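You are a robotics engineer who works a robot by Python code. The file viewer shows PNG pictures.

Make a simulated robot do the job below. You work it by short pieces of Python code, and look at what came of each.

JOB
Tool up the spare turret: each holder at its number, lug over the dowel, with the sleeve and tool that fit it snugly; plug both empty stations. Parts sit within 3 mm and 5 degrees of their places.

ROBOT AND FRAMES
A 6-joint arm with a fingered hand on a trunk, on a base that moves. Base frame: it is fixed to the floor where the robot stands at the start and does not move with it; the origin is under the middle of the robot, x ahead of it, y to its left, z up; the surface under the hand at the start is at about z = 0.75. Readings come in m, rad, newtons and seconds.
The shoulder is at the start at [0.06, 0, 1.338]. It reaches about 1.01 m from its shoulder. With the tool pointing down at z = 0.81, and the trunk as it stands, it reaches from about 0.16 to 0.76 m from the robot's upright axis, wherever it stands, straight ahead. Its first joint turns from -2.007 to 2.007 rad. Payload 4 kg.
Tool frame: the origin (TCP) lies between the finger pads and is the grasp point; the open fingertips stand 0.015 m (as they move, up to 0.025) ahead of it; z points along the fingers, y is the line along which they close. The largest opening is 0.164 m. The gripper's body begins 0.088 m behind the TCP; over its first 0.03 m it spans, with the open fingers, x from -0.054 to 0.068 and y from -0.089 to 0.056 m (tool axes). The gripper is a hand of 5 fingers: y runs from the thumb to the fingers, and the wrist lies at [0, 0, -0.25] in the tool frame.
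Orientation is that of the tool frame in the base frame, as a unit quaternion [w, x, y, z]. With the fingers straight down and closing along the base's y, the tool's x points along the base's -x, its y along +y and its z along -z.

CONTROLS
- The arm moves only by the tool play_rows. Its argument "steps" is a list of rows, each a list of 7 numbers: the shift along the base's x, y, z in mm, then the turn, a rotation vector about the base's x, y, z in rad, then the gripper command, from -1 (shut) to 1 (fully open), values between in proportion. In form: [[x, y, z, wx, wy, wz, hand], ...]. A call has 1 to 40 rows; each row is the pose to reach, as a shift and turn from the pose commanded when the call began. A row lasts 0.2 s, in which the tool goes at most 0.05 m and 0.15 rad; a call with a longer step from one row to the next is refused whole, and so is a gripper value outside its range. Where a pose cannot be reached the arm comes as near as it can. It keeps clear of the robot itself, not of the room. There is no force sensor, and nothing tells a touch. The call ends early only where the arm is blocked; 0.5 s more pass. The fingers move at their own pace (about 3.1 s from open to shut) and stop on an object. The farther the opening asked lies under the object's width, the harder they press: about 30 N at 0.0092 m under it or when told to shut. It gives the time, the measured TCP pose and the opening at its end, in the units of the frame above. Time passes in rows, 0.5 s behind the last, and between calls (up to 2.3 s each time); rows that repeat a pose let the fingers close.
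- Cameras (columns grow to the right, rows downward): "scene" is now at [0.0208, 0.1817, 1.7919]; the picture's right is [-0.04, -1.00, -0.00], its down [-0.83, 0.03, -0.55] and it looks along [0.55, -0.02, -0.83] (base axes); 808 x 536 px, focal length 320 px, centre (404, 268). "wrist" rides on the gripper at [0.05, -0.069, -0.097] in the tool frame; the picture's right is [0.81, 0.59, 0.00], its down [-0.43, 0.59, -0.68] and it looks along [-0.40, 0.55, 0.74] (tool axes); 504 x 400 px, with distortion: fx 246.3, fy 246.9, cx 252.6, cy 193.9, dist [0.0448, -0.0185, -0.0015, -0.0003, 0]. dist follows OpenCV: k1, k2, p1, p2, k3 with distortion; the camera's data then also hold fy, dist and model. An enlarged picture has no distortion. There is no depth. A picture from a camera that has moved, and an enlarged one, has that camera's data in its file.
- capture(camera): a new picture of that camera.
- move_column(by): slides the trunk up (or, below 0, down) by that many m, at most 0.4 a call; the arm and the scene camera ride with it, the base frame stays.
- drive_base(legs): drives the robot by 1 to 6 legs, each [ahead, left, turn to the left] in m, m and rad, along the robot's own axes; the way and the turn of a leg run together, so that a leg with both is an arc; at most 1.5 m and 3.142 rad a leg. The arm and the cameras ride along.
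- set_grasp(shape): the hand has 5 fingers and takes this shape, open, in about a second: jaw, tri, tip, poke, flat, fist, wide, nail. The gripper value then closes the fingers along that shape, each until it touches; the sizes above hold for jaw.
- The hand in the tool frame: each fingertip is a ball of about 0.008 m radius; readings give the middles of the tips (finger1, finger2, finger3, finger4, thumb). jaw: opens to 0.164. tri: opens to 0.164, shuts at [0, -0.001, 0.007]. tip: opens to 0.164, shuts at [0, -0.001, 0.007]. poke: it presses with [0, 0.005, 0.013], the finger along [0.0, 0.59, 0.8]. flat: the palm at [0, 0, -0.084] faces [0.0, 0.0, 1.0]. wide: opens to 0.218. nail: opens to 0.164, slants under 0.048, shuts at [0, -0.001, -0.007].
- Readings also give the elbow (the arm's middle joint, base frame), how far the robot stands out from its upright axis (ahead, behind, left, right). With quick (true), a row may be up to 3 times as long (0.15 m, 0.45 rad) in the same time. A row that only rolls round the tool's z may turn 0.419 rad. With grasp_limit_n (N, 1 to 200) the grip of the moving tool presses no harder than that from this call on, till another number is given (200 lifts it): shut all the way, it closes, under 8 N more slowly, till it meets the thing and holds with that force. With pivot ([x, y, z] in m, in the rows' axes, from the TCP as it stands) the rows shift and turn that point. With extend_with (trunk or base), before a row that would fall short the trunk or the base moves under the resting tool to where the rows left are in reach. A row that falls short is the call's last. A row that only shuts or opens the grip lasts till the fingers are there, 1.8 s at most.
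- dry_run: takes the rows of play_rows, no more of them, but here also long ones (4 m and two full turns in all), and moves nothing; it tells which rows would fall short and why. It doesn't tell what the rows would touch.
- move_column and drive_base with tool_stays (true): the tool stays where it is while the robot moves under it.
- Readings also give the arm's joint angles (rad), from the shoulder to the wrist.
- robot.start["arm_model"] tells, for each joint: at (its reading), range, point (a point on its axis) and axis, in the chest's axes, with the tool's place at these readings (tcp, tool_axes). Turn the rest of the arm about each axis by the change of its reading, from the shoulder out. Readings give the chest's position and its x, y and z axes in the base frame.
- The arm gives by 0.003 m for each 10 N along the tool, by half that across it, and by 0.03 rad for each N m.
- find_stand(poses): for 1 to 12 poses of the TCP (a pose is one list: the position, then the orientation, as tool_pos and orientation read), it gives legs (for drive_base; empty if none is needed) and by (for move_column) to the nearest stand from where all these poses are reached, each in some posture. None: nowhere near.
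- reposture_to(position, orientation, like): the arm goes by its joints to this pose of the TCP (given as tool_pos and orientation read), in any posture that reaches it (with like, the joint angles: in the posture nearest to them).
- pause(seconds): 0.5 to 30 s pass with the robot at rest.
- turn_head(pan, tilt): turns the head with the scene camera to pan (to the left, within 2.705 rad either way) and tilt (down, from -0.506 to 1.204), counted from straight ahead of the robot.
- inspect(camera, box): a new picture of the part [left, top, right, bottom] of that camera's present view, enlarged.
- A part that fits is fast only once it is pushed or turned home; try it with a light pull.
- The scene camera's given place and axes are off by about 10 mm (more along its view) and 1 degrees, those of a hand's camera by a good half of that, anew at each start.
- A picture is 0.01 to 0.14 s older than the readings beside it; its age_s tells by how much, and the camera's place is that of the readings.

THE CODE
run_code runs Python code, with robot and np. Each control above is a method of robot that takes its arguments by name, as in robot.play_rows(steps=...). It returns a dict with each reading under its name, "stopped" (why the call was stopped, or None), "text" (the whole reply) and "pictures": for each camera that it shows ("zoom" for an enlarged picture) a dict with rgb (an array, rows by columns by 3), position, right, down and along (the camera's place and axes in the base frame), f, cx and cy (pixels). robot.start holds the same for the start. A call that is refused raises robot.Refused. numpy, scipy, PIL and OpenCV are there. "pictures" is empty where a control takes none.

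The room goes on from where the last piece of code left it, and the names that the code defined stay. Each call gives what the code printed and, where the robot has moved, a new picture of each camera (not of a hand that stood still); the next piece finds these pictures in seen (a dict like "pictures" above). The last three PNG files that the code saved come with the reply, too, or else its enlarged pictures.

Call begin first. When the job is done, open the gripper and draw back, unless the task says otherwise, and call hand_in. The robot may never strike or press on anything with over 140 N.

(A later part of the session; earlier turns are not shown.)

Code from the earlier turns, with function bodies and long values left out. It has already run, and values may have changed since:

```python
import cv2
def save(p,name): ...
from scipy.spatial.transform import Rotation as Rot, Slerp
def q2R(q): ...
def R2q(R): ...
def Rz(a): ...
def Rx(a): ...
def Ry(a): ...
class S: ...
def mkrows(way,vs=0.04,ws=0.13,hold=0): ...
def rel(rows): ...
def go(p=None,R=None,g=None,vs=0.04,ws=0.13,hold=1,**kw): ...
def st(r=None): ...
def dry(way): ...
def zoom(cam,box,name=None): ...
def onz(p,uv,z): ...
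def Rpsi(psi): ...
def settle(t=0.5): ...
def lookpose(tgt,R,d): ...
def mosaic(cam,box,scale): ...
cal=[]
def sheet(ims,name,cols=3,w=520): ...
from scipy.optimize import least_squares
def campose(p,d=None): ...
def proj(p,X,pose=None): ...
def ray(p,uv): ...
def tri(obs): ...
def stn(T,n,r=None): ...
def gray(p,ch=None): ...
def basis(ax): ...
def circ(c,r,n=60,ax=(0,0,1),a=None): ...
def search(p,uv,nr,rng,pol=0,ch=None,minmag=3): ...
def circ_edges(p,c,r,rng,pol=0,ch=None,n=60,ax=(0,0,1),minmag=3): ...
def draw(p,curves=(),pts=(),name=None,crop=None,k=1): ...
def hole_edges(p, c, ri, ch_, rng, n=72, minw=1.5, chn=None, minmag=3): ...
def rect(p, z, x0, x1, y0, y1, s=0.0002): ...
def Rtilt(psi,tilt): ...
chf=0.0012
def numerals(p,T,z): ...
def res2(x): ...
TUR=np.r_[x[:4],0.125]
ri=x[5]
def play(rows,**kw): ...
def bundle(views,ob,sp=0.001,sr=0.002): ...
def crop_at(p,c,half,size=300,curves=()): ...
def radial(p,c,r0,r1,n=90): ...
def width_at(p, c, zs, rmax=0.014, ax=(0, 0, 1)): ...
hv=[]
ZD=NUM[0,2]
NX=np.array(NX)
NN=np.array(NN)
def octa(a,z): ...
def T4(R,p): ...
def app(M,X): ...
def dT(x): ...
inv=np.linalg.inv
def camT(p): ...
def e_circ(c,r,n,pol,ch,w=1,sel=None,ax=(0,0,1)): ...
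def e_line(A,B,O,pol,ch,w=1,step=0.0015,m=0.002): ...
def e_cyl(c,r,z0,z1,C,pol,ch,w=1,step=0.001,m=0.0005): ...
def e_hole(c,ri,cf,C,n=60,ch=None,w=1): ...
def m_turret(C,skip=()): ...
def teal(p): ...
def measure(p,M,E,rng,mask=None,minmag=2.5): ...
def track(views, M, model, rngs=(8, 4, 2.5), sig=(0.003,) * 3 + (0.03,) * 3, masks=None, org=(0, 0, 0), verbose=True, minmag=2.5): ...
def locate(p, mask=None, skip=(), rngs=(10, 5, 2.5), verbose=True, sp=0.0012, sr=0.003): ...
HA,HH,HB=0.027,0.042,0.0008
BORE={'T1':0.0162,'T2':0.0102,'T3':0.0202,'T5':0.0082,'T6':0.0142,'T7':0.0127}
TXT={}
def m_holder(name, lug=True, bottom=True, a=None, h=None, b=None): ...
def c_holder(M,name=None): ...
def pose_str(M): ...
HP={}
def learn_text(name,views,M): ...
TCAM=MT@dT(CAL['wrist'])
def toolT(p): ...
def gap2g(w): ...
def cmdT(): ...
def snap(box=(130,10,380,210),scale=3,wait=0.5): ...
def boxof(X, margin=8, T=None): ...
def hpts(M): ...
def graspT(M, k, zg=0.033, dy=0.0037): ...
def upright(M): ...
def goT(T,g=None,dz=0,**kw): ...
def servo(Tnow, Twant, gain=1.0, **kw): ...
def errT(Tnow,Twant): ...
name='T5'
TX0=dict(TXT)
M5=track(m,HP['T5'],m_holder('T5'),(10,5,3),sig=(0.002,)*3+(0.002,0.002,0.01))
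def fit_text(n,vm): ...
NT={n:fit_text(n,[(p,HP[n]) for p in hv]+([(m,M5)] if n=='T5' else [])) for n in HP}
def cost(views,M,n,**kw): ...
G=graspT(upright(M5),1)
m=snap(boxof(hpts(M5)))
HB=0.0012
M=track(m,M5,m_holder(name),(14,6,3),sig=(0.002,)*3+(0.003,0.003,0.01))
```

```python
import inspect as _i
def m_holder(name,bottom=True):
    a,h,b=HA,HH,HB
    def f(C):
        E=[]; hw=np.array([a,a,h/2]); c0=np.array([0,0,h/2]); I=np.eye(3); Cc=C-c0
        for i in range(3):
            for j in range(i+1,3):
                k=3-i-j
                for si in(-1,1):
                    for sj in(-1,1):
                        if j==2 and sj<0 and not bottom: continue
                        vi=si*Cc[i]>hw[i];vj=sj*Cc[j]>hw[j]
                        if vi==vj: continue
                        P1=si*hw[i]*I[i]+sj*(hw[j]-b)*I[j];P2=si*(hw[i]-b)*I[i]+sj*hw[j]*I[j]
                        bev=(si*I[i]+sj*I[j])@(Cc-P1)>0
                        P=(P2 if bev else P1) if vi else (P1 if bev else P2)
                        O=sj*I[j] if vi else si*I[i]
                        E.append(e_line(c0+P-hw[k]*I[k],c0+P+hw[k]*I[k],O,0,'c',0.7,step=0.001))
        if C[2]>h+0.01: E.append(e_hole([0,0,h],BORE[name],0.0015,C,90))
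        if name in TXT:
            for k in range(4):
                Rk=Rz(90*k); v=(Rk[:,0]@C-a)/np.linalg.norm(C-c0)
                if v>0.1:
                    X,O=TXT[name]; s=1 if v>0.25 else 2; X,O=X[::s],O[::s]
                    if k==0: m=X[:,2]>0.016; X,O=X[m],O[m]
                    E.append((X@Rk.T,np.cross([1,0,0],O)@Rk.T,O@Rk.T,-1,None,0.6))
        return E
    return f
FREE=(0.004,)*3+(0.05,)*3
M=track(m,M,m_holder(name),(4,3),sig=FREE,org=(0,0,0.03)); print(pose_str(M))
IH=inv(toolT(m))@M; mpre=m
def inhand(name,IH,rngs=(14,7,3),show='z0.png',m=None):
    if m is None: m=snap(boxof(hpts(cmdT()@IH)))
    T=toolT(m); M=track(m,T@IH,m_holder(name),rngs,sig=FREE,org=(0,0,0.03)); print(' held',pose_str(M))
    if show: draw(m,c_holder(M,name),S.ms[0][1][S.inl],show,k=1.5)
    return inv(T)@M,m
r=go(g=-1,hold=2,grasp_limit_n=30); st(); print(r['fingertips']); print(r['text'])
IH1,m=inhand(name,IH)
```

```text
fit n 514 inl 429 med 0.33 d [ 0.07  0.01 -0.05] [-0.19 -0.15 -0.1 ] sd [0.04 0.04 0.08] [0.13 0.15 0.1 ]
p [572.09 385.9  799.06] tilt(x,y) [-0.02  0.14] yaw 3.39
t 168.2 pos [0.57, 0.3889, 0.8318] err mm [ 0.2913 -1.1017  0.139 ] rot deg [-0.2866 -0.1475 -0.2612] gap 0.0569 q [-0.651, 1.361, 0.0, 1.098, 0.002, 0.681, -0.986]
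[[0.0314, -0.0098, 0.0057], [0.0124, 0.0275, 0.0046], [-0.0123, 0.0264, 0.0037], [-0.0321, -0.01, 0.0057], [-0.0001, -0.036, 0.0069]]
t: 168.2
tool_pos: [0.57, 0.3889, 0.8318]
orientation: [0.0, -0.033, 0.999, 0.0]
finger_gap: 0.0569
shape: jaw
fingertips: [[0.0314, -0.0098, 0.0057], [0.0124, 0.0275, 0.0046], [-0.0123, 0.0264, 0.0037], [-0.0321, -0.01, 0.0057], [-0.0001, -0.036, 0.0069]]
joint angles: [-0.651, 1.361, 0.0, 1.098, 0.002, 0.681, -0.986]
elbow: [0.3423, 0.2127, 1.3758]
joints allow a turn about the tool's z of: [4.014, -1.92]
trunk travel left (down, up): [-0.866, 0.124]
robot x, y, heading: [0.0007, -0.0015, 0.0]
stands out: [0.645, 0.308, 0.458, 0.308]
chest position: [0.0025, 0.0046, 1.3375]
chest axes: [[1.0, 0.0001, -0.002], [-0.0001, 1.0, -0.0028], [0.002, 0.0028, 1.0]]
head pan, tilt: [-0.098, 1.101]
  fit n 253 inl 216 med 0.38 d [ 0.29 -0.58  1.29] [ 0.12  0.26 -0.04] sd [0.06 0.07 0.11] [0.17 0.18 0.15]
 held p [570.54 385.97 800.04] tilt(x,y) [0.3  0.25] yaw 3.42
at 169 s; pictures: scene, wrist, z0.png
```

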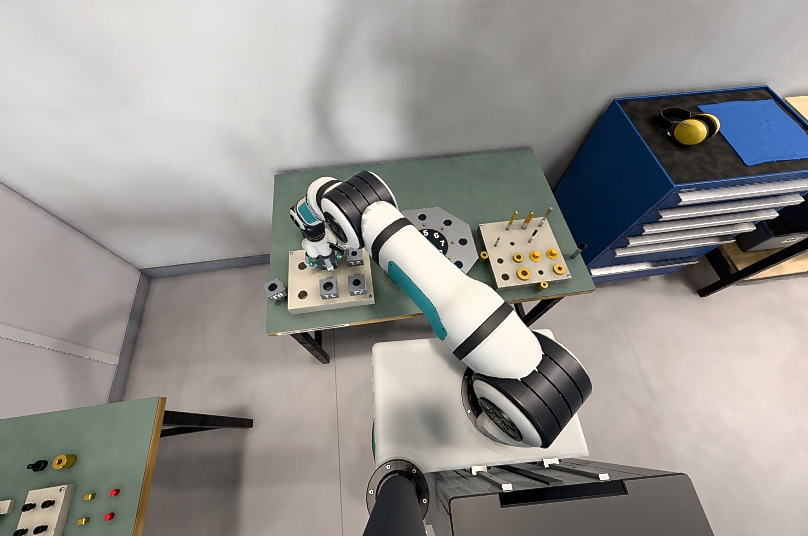

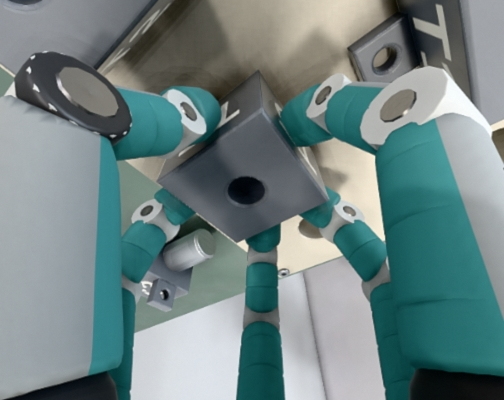

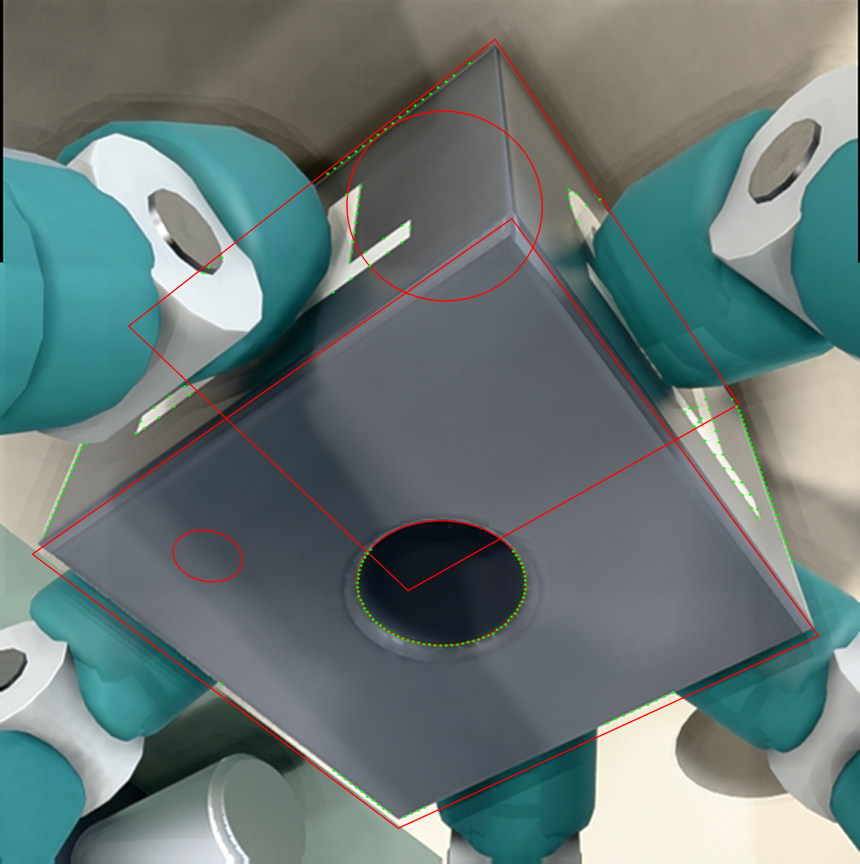

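```python
go(S.p+[0,0,0.012],vs=0.004); st(); IH2,m=inhand(name,IH1,show=None)
go(S.p+[0,0,0.04],vs=0.008); go(S.p+[0,0,0.065],vs=0.02); st(); print(S.last['fingertips'])
IH3,m=inhand(name,IH2); print(errT(IH3,IH))
```

```text
t 170.0 pos [0.5699, 0.3902, 0.8434] err mm [ 0.1913  0.1983 -0.261 ] rot deg [ 0.0524 -0.0203 -0.4941] gap 0.0569 q [-0.649, 1.326, 0.0, 1.131, 0.009, 0.679, -0.991]
  fit n 250 inl 248 med 0.27 d [ 0.01 -0.65 -0.48] [0.24 0.1  0.04] sd [0.05 0.06 0.09] [0.16 0.14 0.12]
 held p [571.99 383.84 810.57] tilt(x,y) [ 0.46 -0.27] yaw 3.42
t 174.1 pos [0.5707, 0.3898, 0.9511] err mm [ 0.9913 -0.2017  2.439 ] rot deg [-0.4014 -0.151  -0.4938] gap 0.0575 q [-0.651, 1.084, 0.0, 1.292, 0.002, 0.764, -0.984]
[[0.0313, -0.0106, 0.0053], [0.0144, 0.025, 0.0053], [-0.0144, 0.0251, 0.0042], [-0.0319, -0.0108, 0.0058], [-0.0002, -0.0374, 0.0061]]
  fit n 246 inl 229 med 0.28 d [ 0.13 -0.56 -0.37] [-0.11 -0.05  0.02] sd [0.06 0.08 0.1 ] [0.18 0.15 0.14]
 held p [571.82 385.16 917.47] tilt(x,y) [0.44 0.18] yaw 3.32
(array([-0.25, -1.66, -0.45]), array([-0.25,  0.31, -0.02]))
at 175 s; pictures: scene, wrist, z0.png
```

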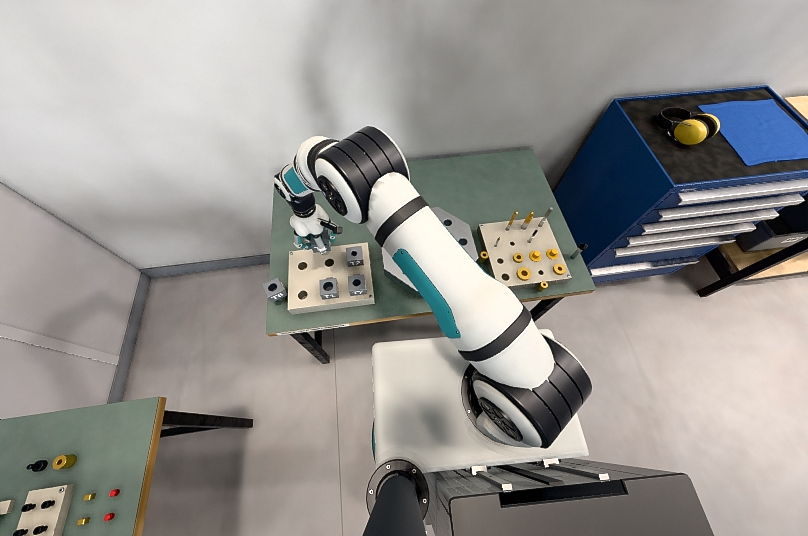

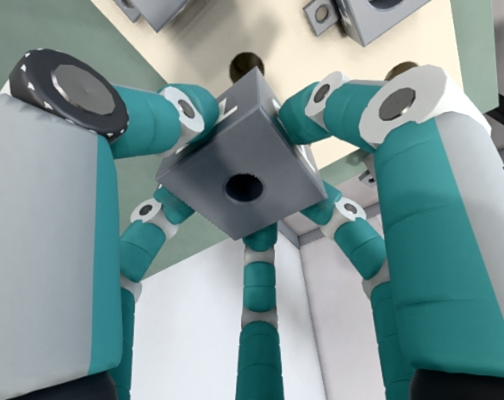

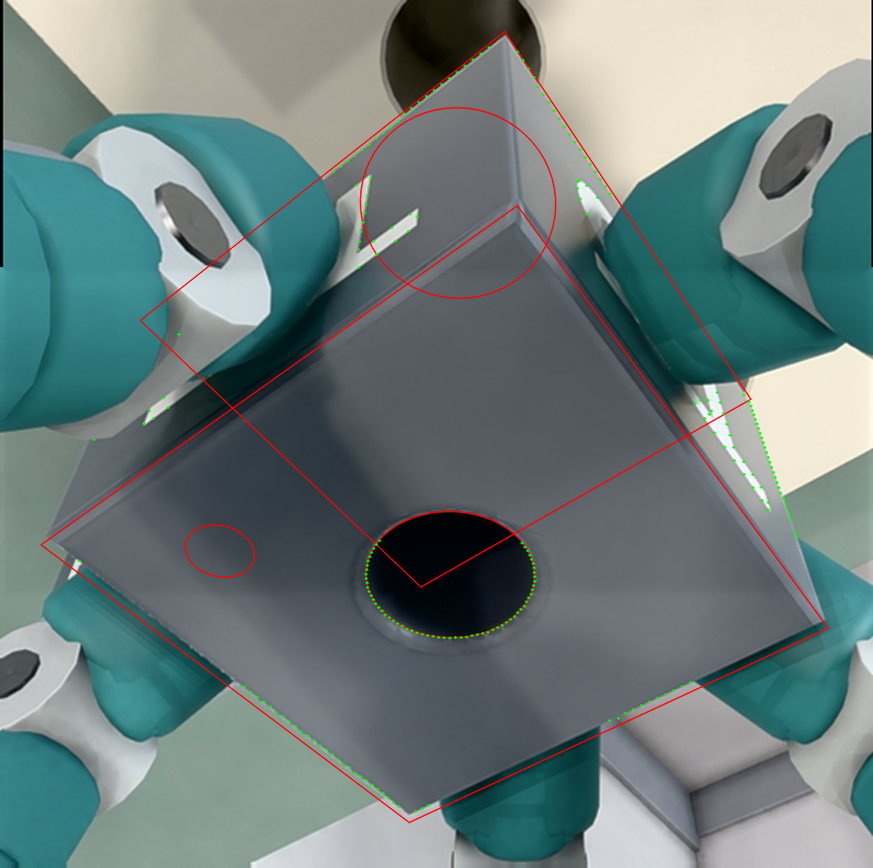

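```python
def seat(n,dz=0): return T4(Rz(np.degrees(TUR[3])+180-45*(n-1)),stn(TUR,n)+[0,0,dz])
def psi_of(R):
    a=np.degrees(np.arctan2(R[1,1],R[0,1]))-90
    return (a+270)%360-270
def travel(T,z=None,g=None,vs=0.035,ws=0.12):
    # at height z to over T, turning the way that joint 7 allows
    z=max(S.p[2],T[2,3]) if z is None else z
    a0,a1=psi_of(S.R),psi_of(T[:3,:3]); n=max(1,int(np.ceil(abs(a1-a0)/60))); way=[]
    p0=np.r_[S.p[:2],z];p1=np.r_[T[:2,3],z]
    if abs(z-S.p[2])>1e-4: way.append((p0,None,None))
    for i in range(1,n): way.append((p0+(p1-p0)*i/n,Rz((a1-a0)*i/n)@S.R,None))
    way.append((p1,T[:3,:3],g))
    return play(mkrows(way,vs,ws,1))
def hullmask(p,Xs,grow=6):
    mk=np.zeros(p['rgb'].shape[:2],np.uint8)
    for X in Xs: cv2.fillConvexPoly(mk,cv2.convexHull(np.round(proj(p,X)).astype(np.int32)),1)
    return cv2.dilate(mk,np.ones((2*grow+1,)*2))>0
PLACED={}
def c_turret(): return [circ(stn(TUR,n)-[0,0,chf],ri) for n in range(1,9)]+[circ(stn(TUR,n,0.086)+[0,0,0.009],0.004) for n in range(1,9)]
def look_holder(name,IH,show='z0.png',box=(100,0,410,300),scale=3):
    m=snap(box,scale); IH,_=inhand(name,IH,show=None,m=m); pts=S.ms[0][1][S.inl]
    mk=hullmask(m,[hpts(toolT(m)@IH)]+[hpts(M) for M in PLACED.values()])
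    locate(m,mk,skip=[int(k[1]) for k in PLACED]); M=toolT(m)@IH
    if show: draw(m,c_holder(M,name)+c_turret(),np.r_[pts,S.ms[0][1][S.inl]],show,k=1.4)
    return IH,M,m
IH=IH3
Tt=seat(5,0.075)@inv(IH); dry([(Tt[:3,3],Rpsi(-90)),(Tt[:3,3],Tt[:3,:3])])
travel(Tt,z=0.95); goT(Tt,vs=0.015)
IH,M,m=look_holder(name,IH); st(); print(errT(M,seat(5,0.075)))
```

```text
would fall short: row 2 (row 2: joint 6 at its end (1 is at the shoulder); short by 0.001 m and 1.693 rad; another posture of the arm reaches the last pose; with extend_with the robot looks for a place from which the rows are in reach)
fingertips at the last pose, as now bent (base frame): [[0.753, 0.051, 0.927], [0.738, 0.014, 0.928], [0.71, 0.012, 0.929], [0.69, 0.047, 0.927], [0.72, 0.076, 0.927]]
  fit n 239 inl 232 med 0.24 d [-0.14 -0.45 -0.19] [-0.43 -0.21  0.29] sd [0.05 0.07 0.1 ] [0.17 0.15 0.13]
 held p [721.2   44.7  900.11] tilt(x,y) [ 0.58 -0.61] yaw -176.57
  fit n 46 inl 34 med 0.40 d [ 0.06 -0.4   0.77] [-0.02  0.01  0.05] sd [0.5  0.51 0.63] [0.13 0.14 0.08]
t 182.3 pos [0.7222, 0.0366, 0.9331] err mm [ 0.2035 -1.4311  1.3235] rot deg [ 0.2639  0.247  -0.1172] gap 0.0577 q [-0.054, 1.185, 0.0, 1.141, 0.003, 0.822, 1.562]
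(array([-0.24,  1.48,  0.05]), array([0.64, 0.57, 0.02]))
at 182 s; pictures: scene, wrist, z0.png
```

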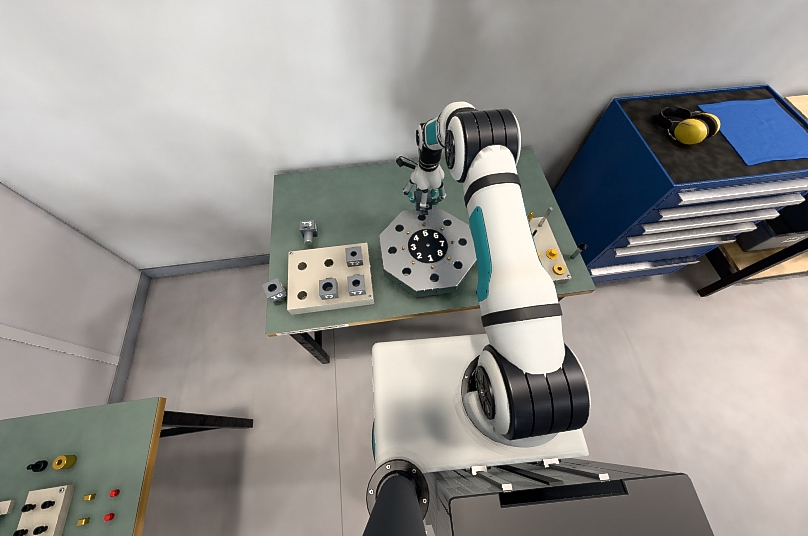

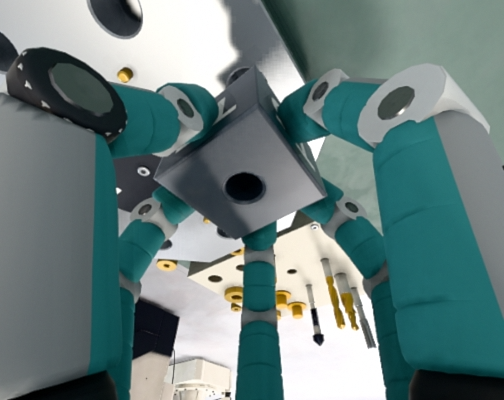

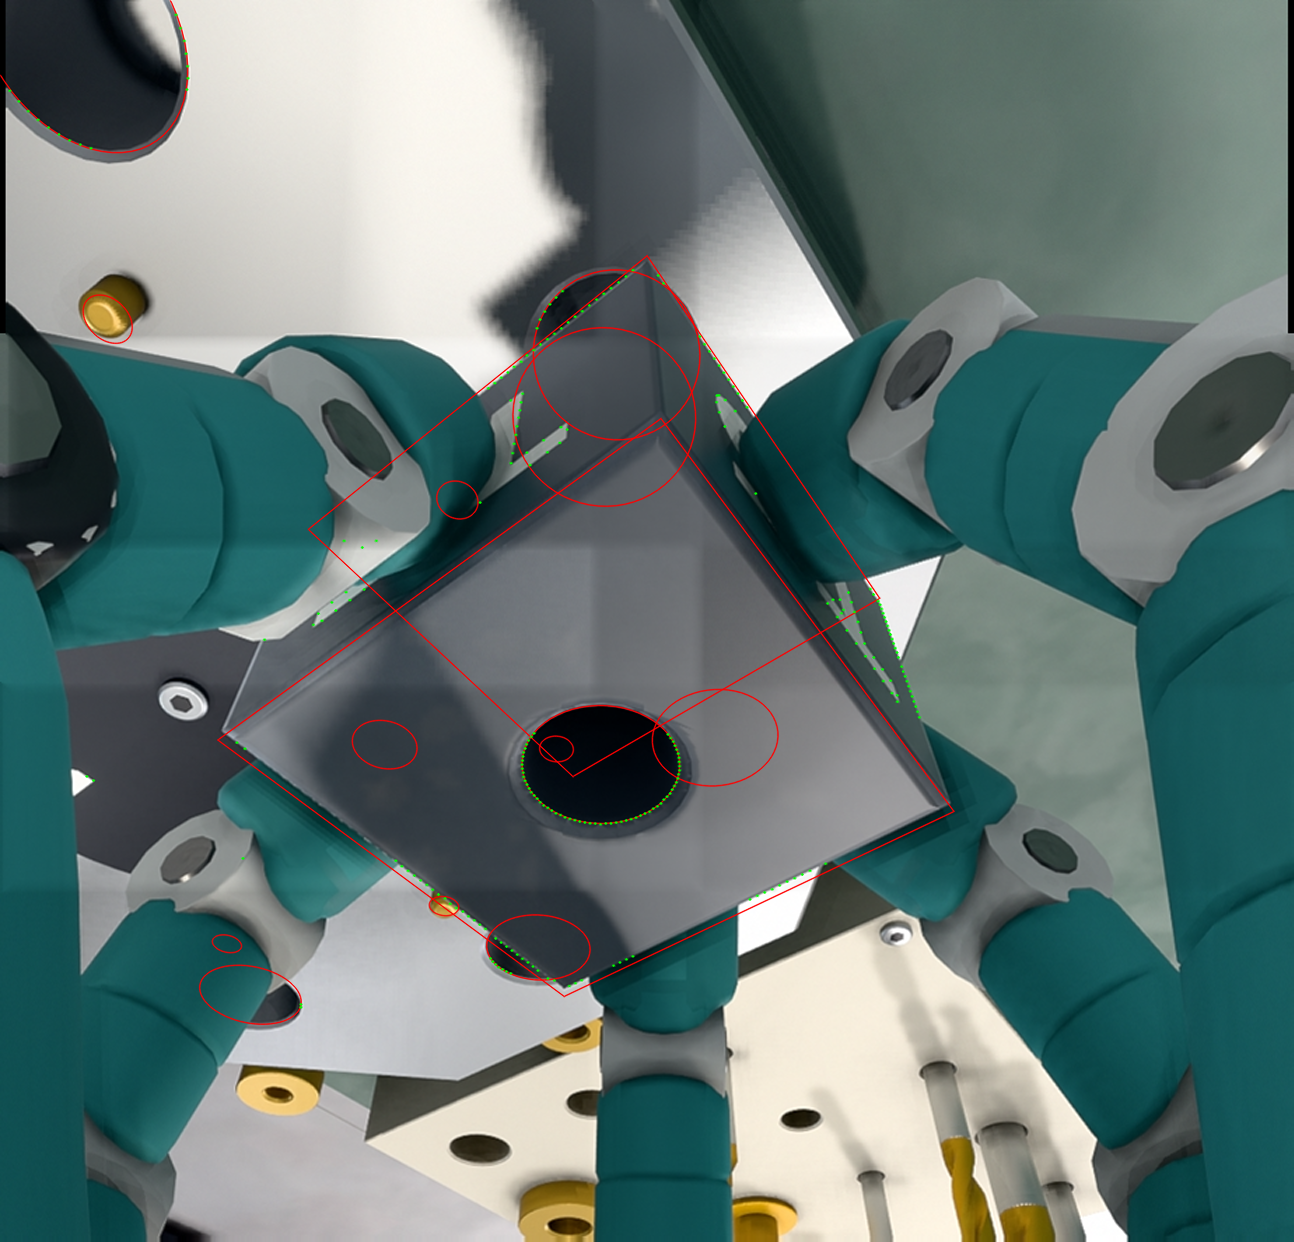

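```python
from scipy.spatial import ConvexHull
def e_rev(c,prof,C,pol,ch,w=1,n=48,step=0.001):
    # outline of a convex solid of revolution about z through c
    c=np.array(c,float); a=np.linspace(0,2*np.pi,n,endpoint=False)
    X=np.concatenate([circ(c+[0,0,z],r,a=a) for r,z in prof]); ring=np.repeat(np.arange(len(prof)),n)
    d=X.mean(0)-C; u,v,d=basis(d); Y=X-C; uv=np.c_[Y@u,Y@v]/(Y@d)[:,None]
    h=ConvexHull(uv).vertices; P=[];Tn=[];O=[]
    for i,j in zip(h,np.roll(h,-1)):
        L=np.linalg.norm(X[j]-X[i]); t=(X[j]-X[i])/L
        o=np.cross(t,X[i]-C); o/=np.linalg.norm(o); o*=np.sign(o@(X[i]-X.mean(0)))
        if ring[i]==ring[j]:
            mid=(X[i]+X[j])/2; cc=c+[0,0,prof[ring[i]][1]]; mid=cc+(mid-cc)/np.linalg.norm(mid-cc)*prof[ring[i]][0]; P.append(mid);Tn.append(t);O.append(o)
        else:
            for s in np.arange(step/2,L,step): P.append(X[i]+t*s);Tn.append(t);O.append(o)
    return (np.array(P),np.array(Tn),np.array(O),pol,ch,w)
DOW=[(0.004,0.0),(0.004,0.0088),(0.0029,0.010)]
OCT=[0.165,0.0015]; DISC=[(0.070,0),(0.070,0.004),(0.069,0.005)]
def e_oct(C):
    E=[]
    for k in range(8):
        a=TUR[3]+k*np.pi/4; o=np.array([np.cos(a),np.sin(a),0]); t=np.array([-o[1],o[0],0]); c=np.r_[TUR[:3]]
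        v=C-(c+o*OCT[0]); h=v@o
        if h>0: continue
        P=c+o*OCT[0]-[0,0,OCT[1]] if h+v[2]>0 else c+o*(OCT[0]-OCT[1])
        E.append(e_line(P-t*0.066,P+t*0.066,o,0,'c',0.6,step=0.004))
    return E
def m_turret(C,skip=()):
    E=[(NX,np.cross([0,0,1],NN),NN,-1,None,1)]+e_oct(C)+[e_rev(TUR[:3],DISC,C,1,None,0.6,n=100)]
    E.append(e_rev([TUR[0],TUR[1],ZD],[(0.0052,0),(0.0052,0.001),(0.004,0.002)],C,-1,None,0.5,n=20))
    for n in range(1,9):
        if n in skip: continue
        E.append(e_hole(stn(TUR,n),ri,chf,C,w=1))
        E.append(e_rev(stn(TUR,n,0.086),DOW,C,-1,'y',0.7,n=20,step=0.0015))
    return E
def resid(p,M,E,rng=4):
    X,e,nr,w=measure(p,M,E,rng); C,Rc=campose(p); return ((e-proj(p,app(M,X)))*nr).sum(1)*((app(M,X)-C)@Rc[:,2])/p['f']*1000
for k in [0,1,4,6,8,14,16]:
    p=cal[k]; C=campose(p)[0]; E=m_turret(C); no=len(e_oct(C))
    print(k,[np.round(np.percentile(resid(p,np.eye(4),e),[25,50,75]),2) for e in (E[:1],E[1:1+no],[E[1+no]],[E[2+no]],E[3+no::2],E[4+no::2])])
mk=hullmask(m,[hpts(toolT(m)@IH)]); locate(m,mk); M=toolT(m)@IH; print(errT(M,seat(5,0.075)))
draw(m,c_holder(M,name)+c_turret(),S.ms[0][1][S.inl],'z0.png',k=1.4)
sc=mosaic('scene',[370,170,490,290],6); save(sc,'z1.png')
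```

```text
0 [array([-0.12,  0.  ,  0.  ]), array([-0.5 ,  0.22,  0.46]), array([-0.39, -0.23, -0.13]), array([-0.76,  0.23,  0.77]), array([-0.26,  0.  ,  0.15]), array([-0.9 , -0.27,  0.36])]
1 [array([-0.12, -0.1 ,  0.  ]), array([-0.75,  0.21,  0.41]), array([-0.35, -0.21, -0.12]), array([-0.64,  0.11,  0.64]), array([-0.17,  0.  ,  0.15]), array([-0.88, -0.27,  0.46])]
4 [array([-0.12, -0.1 ,  0.  ]), array([0.14, 0.41, 0.59]), array([-0.55, -0.27, -0.13]), array([-0.57, -0.17,  0.6 ]), array([-0.17,  0.  ,  0.16]), array([-0.95, -0.37,  0.2 ])]
6 [array([-0.12,  0.  ,  0.  ]), array([-0.47,  0.21,  0.55]), array([-0.52, -0.25,  0.  ]), array([-0.77, -0.28,  0.5 ]), array([-0.28,  0.  ,  0.11]), array([-0.82, -0.26,  0.38])]
8 [array([-0.21, -0.1 ,  0.  ]), array([-0.3 , -0.12,  0.  ]), array([-0.11,  0.  ,  0.11]), array([-0.74, -0.37, -0.11]), array([-0.11,  0.11,  0.41]), array([-0.73, -0.43,  0.3 ])]
14 [array([-0.16, -0.09,  0.  ]), array([0.09, 0.26, 0.41]), array([-0.34, -0.19, -0.1 ]), array([-0.75,  0.23,  0.63]), array([-0.24,  0.  ,  0.13]), array([-0.56,  0.  ,  0.47])]
16 [array([-0.21, -0.1 ,  0.  ]), array([0.08, 0.24, 0.31]), array([-0.49, -0.2 , -0.11]), array([-0.72, -0.5 ,  0.28]), array([-0.22,  0.  ,  0.17]), array([-0.81, -0.14,  0.36])]
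  fit n 125 inl 105 med 0.30 d [ 0.04 -0.16  0.76] [0.02 0.02 0.01] sd [0.41 0.5  0.61] [0.11 0.12 0.08]
(array([-0.14,  1.14,  0.08]), array([0.6 , 0.55, 0.05]))
at 182 s; pictures: z0.png, z1.png
```

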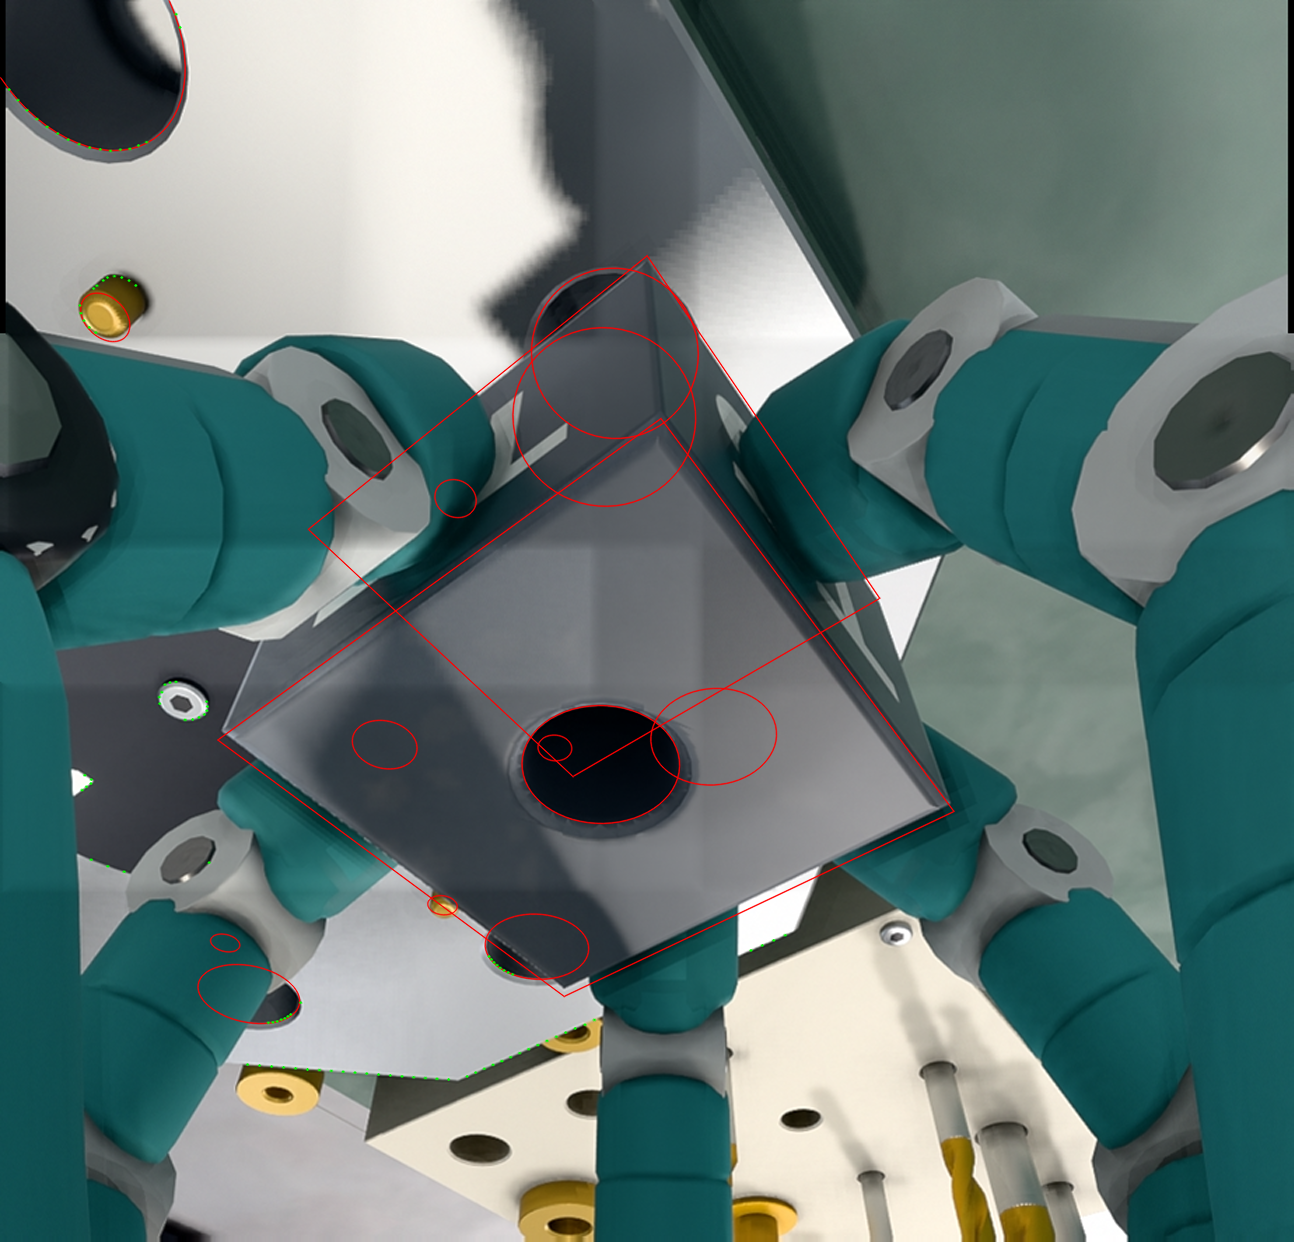

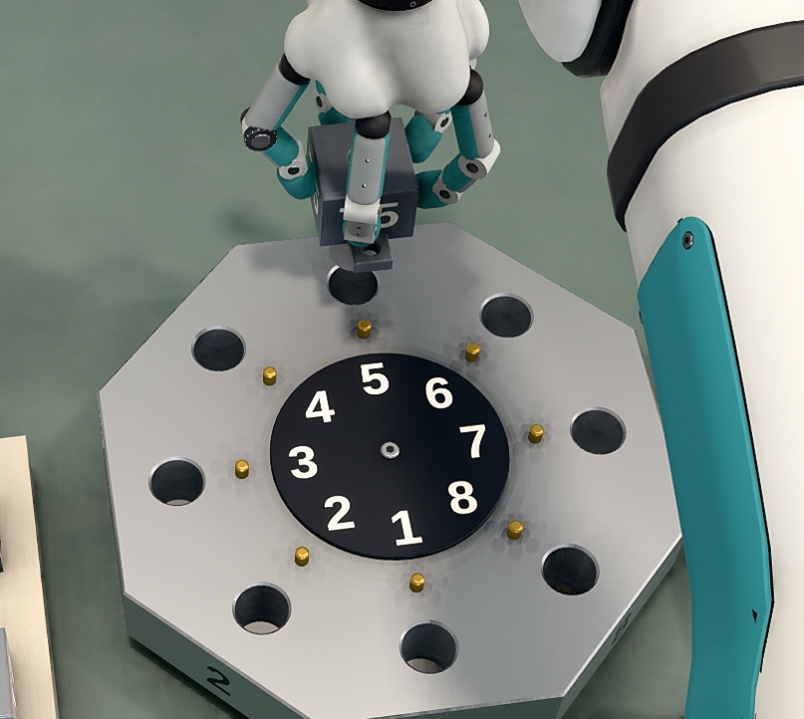

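```python
best=[]
for rd in (0.0855,0.086,0.0865,0.087):
    for h in (0.009,0.010,0.011,0.012):
        r=np.concatenate([resid(cal[k],np.eye(4),[e_rev(stn(TUR,n,rd),[(0.004,0),(0.004,h-0.0012),(0.0029,h)],campose(cal[k])[0],-1,'y',0.7,n=20) for n in range(1,9)]) for k in (0,1,4,6,8,14,16)])
        best.append((np.mean(np.abs(r-np.median(r))),rd,h,np.median(r)))
print(np.array(sorted(best)[:4]))
for k in (0,8,14):
    p=cal[k]; d=[]
    for n in range(1,9):
        M_=track(p,T4(np.eye(3),stn(TUR,n,0.086)),lambda C:[e_rev([0,0,0],DOW,C,-1,'y',1,n=30)],(5,3),sig=(0.002,0.002,1e-5,1e-5,1e-5,1e-5),verbose=False)
        d.append((M_[:2,3]-stn(TUR,n,0.086)[:2])*1000)
    print(np.round(np.array(d).T,2))
```

```text
[[ 0.278   0.087   0.011  -0.4321]
 [ 0.3157  0.087   0.012  -0.6447]
 [ 0.3163  0.0865  0.012  -0.6434]
 [ 0.3326  0.0865  0.011  -0.4451]]
[[ 0.29  0.76  0.77  1.48  1.88  1.51  0.87  0.01]
 [-0.26  0.54  0.83  0.92  0.03 -0.72 -0.99 -0.74]]
[[-0.73 -0.4   0.29  1.04  1.33  1.16 -0.2   0.01]
 [-0.23  0.83  0.94  0.4   0.12 -0.52 -1.14 -1.18]]
[[-0.05  0.03  0.84  1.62  1.77  1.79  0.91  0.21]
 [-0.19  0.49  1.02  0.66  0.21 -0.71 -1.12 -0.8 ]]
at 182 s; pictures: none, as the robot has not moved
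```

```python
DOW=[(0.0037,0.0),(0.0037,0.0098),(0.0027,0.011)]; OCT=[0.1653,0.0015]; DISC=[(0.0698,0),(0.0698,0.004),(0.0688,0.005)]
def m_turret(C,skip=()):
    E=[(NX-NN*0.0001,np.cross([0,0,1],NN),NN,-1,None,1)]+e_oct(C)+[e_rev(TUR[:3],DISC,C,1,None,0.6,n=100)]
    for n in range(1,9):
        if n in skip: continue
        E.append(e_hole(stn(TUR,n),ri,chf,C,w=1))
        E.append(e_rev(stn(TUR,n,0.087),DOW,C,-1,'y',0.6,n=20,step=0.0015))
    return E
def c_turret(): return [circ(stn(TUR,n)-[0,0,chf],ri) for n in range(1,9)]+[circ(stn(TUR,n,0.087)+[0,0,0.0098],0.004) for n in range(1,9)]
locate(m,mk); M=toolT(m)@IH; print(errT(M,seat(5,0.075)))
def servo_part(M,Mw,IH,**kw): return servo(M@inv(IH),Mw@inv(IH),**kw)
servo_part(M,seat(5,0.052),IH,vs=0.008)
IH,M,m=look_holder(name,IH); st(); print(errT(M,seat(5,0.052)),'tip',app(M,[0,0,-0.045])*1000-stn(TUR,5)*1000)
```

```text
fit n 126 inl 111 med 0.26 d [-0.06 -0.59  0.49] [ 0.03  0.02 -0.04] sd [0.4  0.43 0.6 ] [0.11 0.12 0.07]
(array([-0.  ,  1.5 ,  0.36]), array([0.59, 0.56, 0.11]))
  fit n 244 inl 237 med 0.18 d [ 0.03  0.01 -0.06] [-0.04  0.03 -0.01] sd [0.05 0.07 0.09] [0.16 0.13 0.12]
 held p [721.81  44.43 875.31] tilt(x,y) [-0.26 -0.1 ] yaw -176.66
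  fit n 170 inl 157 med 0.30 d [-0.63 -0.09 -1.44] [-0.06  0.1   0.06] sd [0.41 0.42 0.47] [0.11 0.1  0.07]
t 183.9 pos [0.7228, 0.0358, 0.9095] err mm [ 1.1339 -1.0644  1.0148] rot deg [ 0.3026 -0.0126 -0.2352] gap 0.0573 q [-0.058, 1.229, 0.0, 1.127, -0.012, 0.78, 1.578]
(array([1.25, 1.  , 0.35]), array([ 0.16, -0.36, -0.08])) tip [1.5392 1.1213 7.3501]
at 184 s; pictures: scene, wrist, z0.png
```

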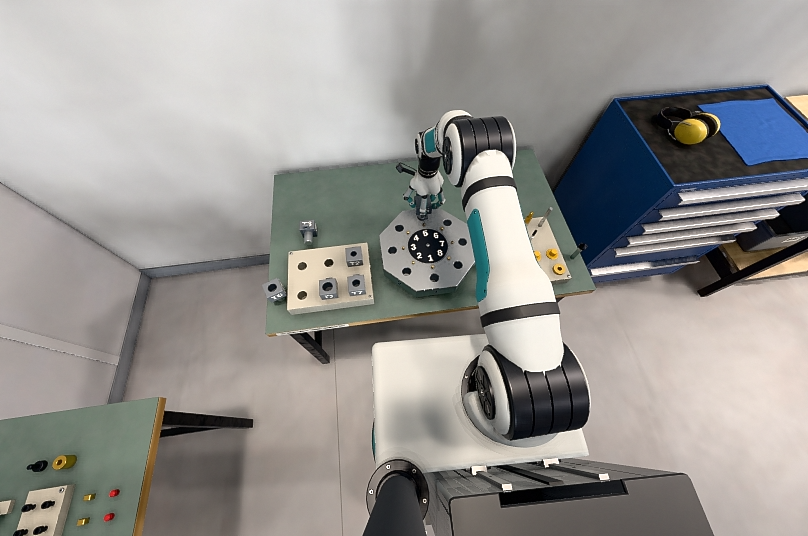

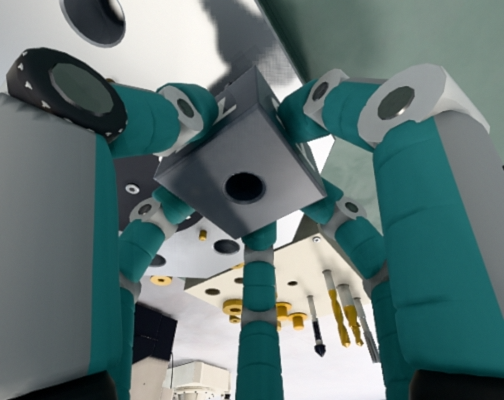

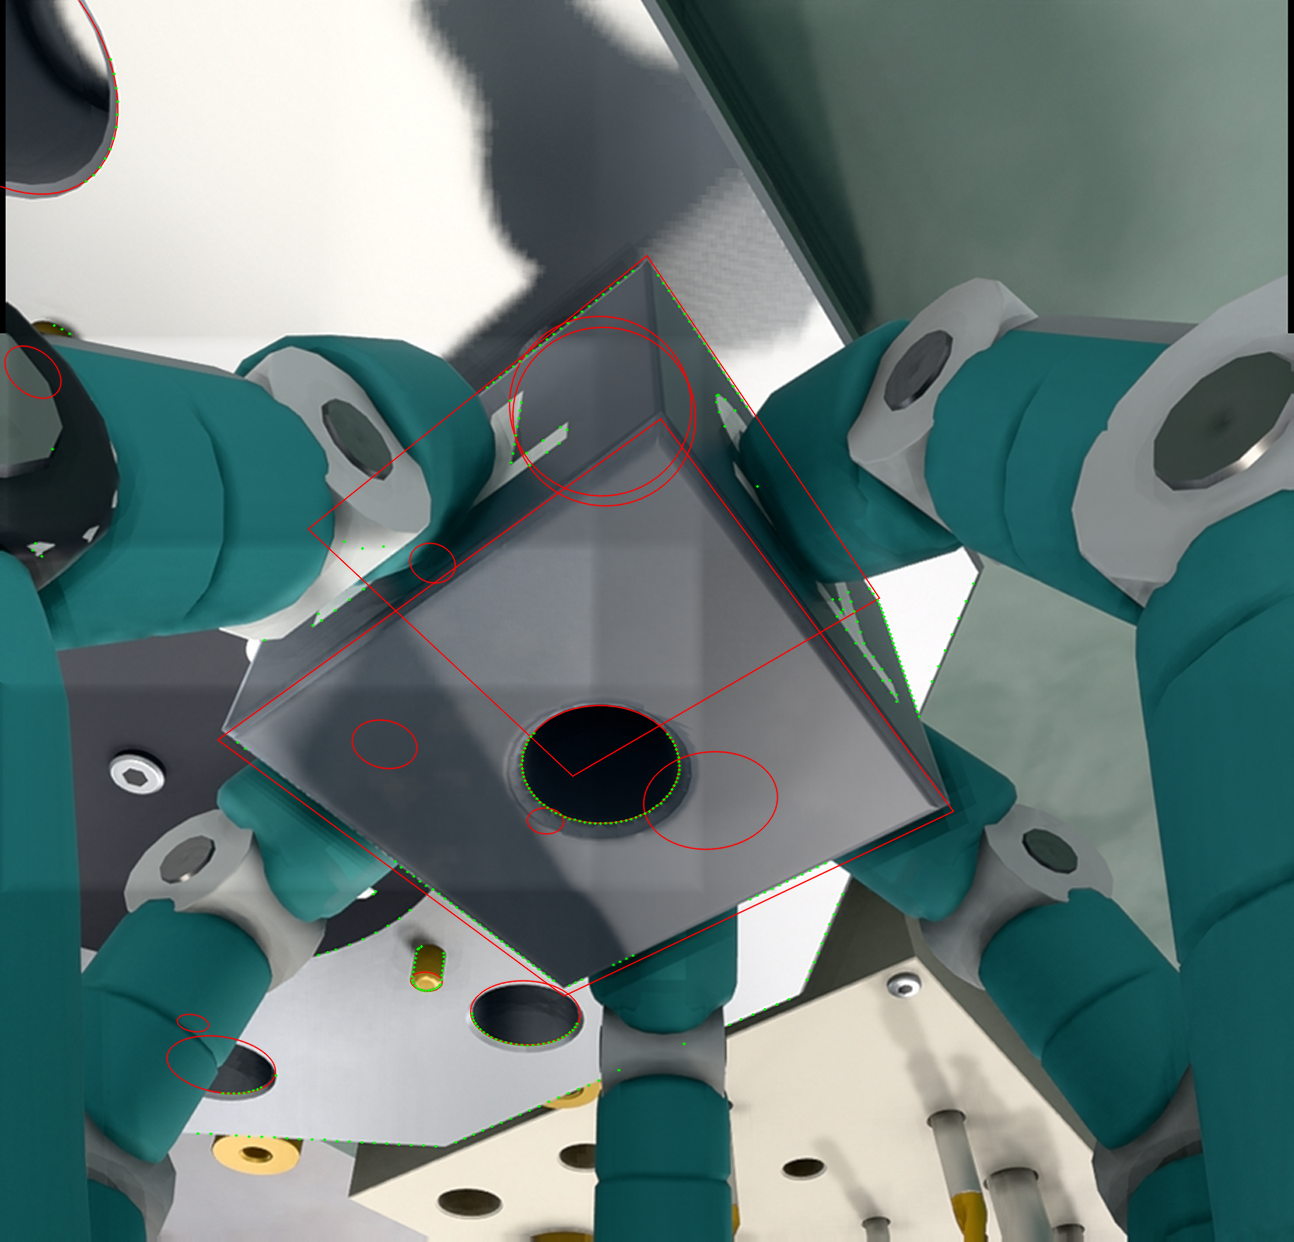

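```python
def trim(look,Mw,tip,n=4,tol=0.45,gain=0.8,rot=True):
    # look() -> (IH, M, picture); brings the part's tip point over its place
    for i in range(n+1):
        IH,M,m=look(); e=(app(M,tip)-app(Mw,tip))*1000; er=errT(M,Mw)[1]
        print('   >> tip err',np.round(e,2),'rot',er)
        if (np.hypot(*e[:2])<tol and (not rot or np.abs(er).max()<0.6)) or i==n: return IH,M,m
        dr=-np.radians(er)*(np.abs(er)>0.35)*0.7*rot
        Rn=Rot.from_rotvec(dr).as_matrix(); arm=app(M,tip)-(M@inv(IH))[:3,3]
        go(S.p-e/1000*[gain,gain,0.5]-(Rn@arm-arm),Rn@S.R)
class Q:
    def __enter__(s):
        import io,sys; s.o=sys.stdout; sys.stdout=io.StringIO()
    def __exit__(s,*a):
        import sys; t=sys.stdout.getvalue(); sys.stdout=s.o
        for l in t.split('\n'):
            if l.startswith(('NOTE','STOP')): print(l)
def lookH(show='z0.png'):
    global IH
    with Q(): IH,M,m=look_holder(name,IH,show=show,box=(50,0,400,300),scale=2.5)
    return IH,M,m
TIPH=np.array([0,0,-0.045])
IH,M,m=trim(lookH,seat(5,0.050),TIPH)
for dz in (0.007,0.006):
    IHo=IH; go(S.p-[0,0,dz],vs=0.002); IH,M,m=lookH(); st(); print(errT(M,seat(5)),'slip',errT(IH,IHo))
```

```text
>> tip err [1.34 1.15 2.21] rot [ 0.2  -0.35 -0.09]
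   >> tip err [-0.7  -0.66  1.16] rot [ 0.19 -0.24 -0.09]
   >> tip err [-0.57  0.52 -0.23] rot [ 0.12 -0.25 -0.06]
   >> tip err [ 0.44 -0.73  0.  ] rot [ 0.21 -0.25 -0.1 ]
   >> tip err [0.04 0.43 0.6 ] rot [ 0.32 -0.22 -0.11]
t 190.4 pos [0.7207, 0.0369, 0.9008] err mm [-0.5583  0.2603  0.8892] rot deg [ 0.3026 -0.0126 -0.2352] gap 0.0579 q [-0.058, 1.241, 0.0, 1.124, -0.014, 0.771, 1.578]
(array([-1.35,  0.04, 43.75]), array([ 0.29, -0.23, -0.07])) slip (array([ 0., -0., -0.]), array([ 0.01, -0.  , -0.02]))
t 191.9 pos [0.7211, 0.0365, 0.8952] err mm [-0.1583 -0.1397  1.2892] rot deg [ 0.3062 -0.1271 -0.2344] gap 0.058 q [-0.058, 1.257, 0.0, 1.112, -0.014, 0.768, 1.578]
(array([-0.49,  0.02, 37.83]), array([ 0.35, -0.44, -0.09])) slip (array([ 0.07, -0.  ,  0.03]), array([ 0.02,  0.14, -0.01]))
at 192 s; pictures: scene, wrist, z0.png
```

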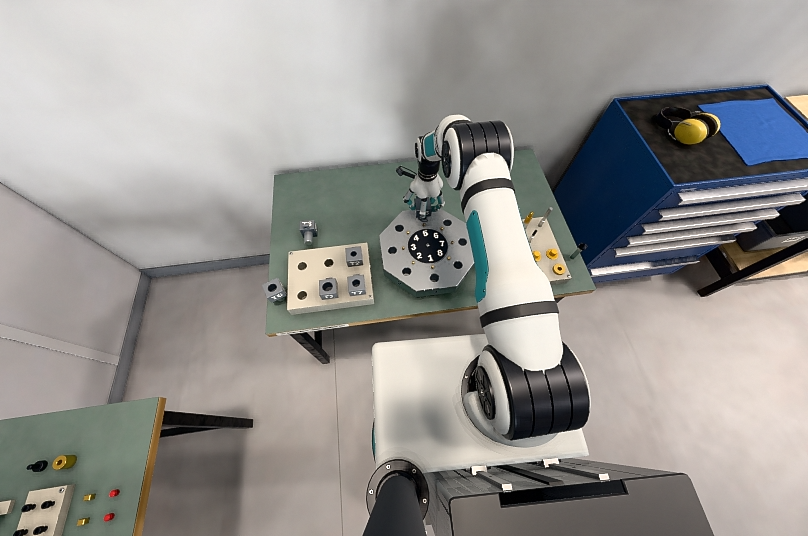

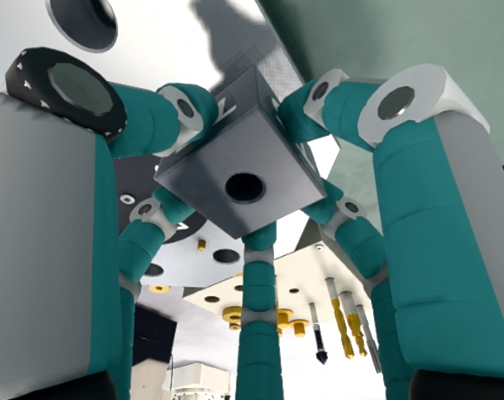

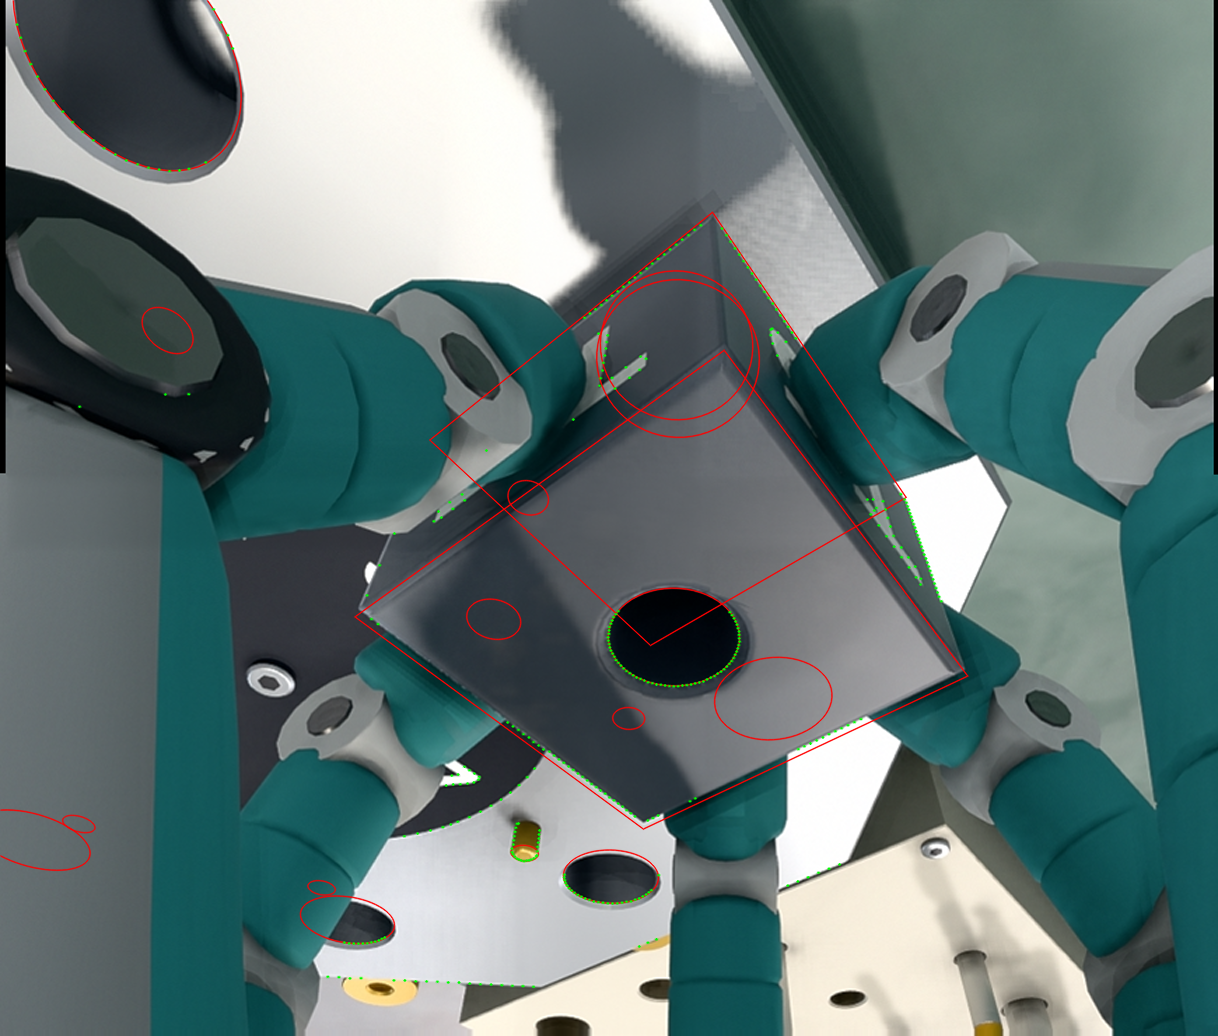

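```python
def feed(look,Mw,heights,slipmax=1.2,lagmax=2.5,vs=0.003):
    global IH
    IH,M,m=look()
    for h in heights:
        IHo=IH; e=errT(M,Mw)[0]; go(S.p-[e[0]*0.0004,e[1]*0.0004,e[2]/1000-h],vs=vs); IH,M,m=look()
        e,er=errT(M,Mw); sl=errT(IH,IHo); print('   h %.1f'%(h*1000),'at',e,er,'slip',sl[0],sl[1],'gap',S.last['finger_gap'])
        if S.stopped or np.abs(sl[0]).max()>slipmax or e[2]-h*1000>lagmax: print('   halt'); return False,M
    return True,M
ok,M=feed(lookH,seat(5),[0.026,0.014,0.008,0.003,-0.0005])
```

```text
h 26.0 at [ 0.86  0.   27.02] [ 0.59 -0.33 -0.19] slip [-0.03 -0.1  -0.02] [ 0.14 -0.08  0.11] gap 0.058
   h 14.0 at [ 0.51  0.35 13.57] [ 0.46 -0.54 -0.17] slip [0.1  0.06 0.02] [-0.09  0.16 -0.02] gap 0.058
   h 8.0 at [0.37 0.66 8.55] [ 0.29 -0.38 -0.15] slip [-0.04  0.07 -0.04] [-0.09 -0.07  0.02] gap 0.058
   h 3.0 at [0.23 0.68 2.1 ] [ 0.45 -0.37 -0.1 ] slip [-0.01 -0.06  0.05] [ 0.09 -0.03 -0.05] gap 0.058
   h -0.5 at [0.12 0.21 1.92] [ 0.46 -0.3  -0.1 ] slip [-0.05 -0.11 -0.15] [-0.01 -0.08  0.03] gap 0.0578
at 199 s; pictures: scene, wrist, z0.png
```

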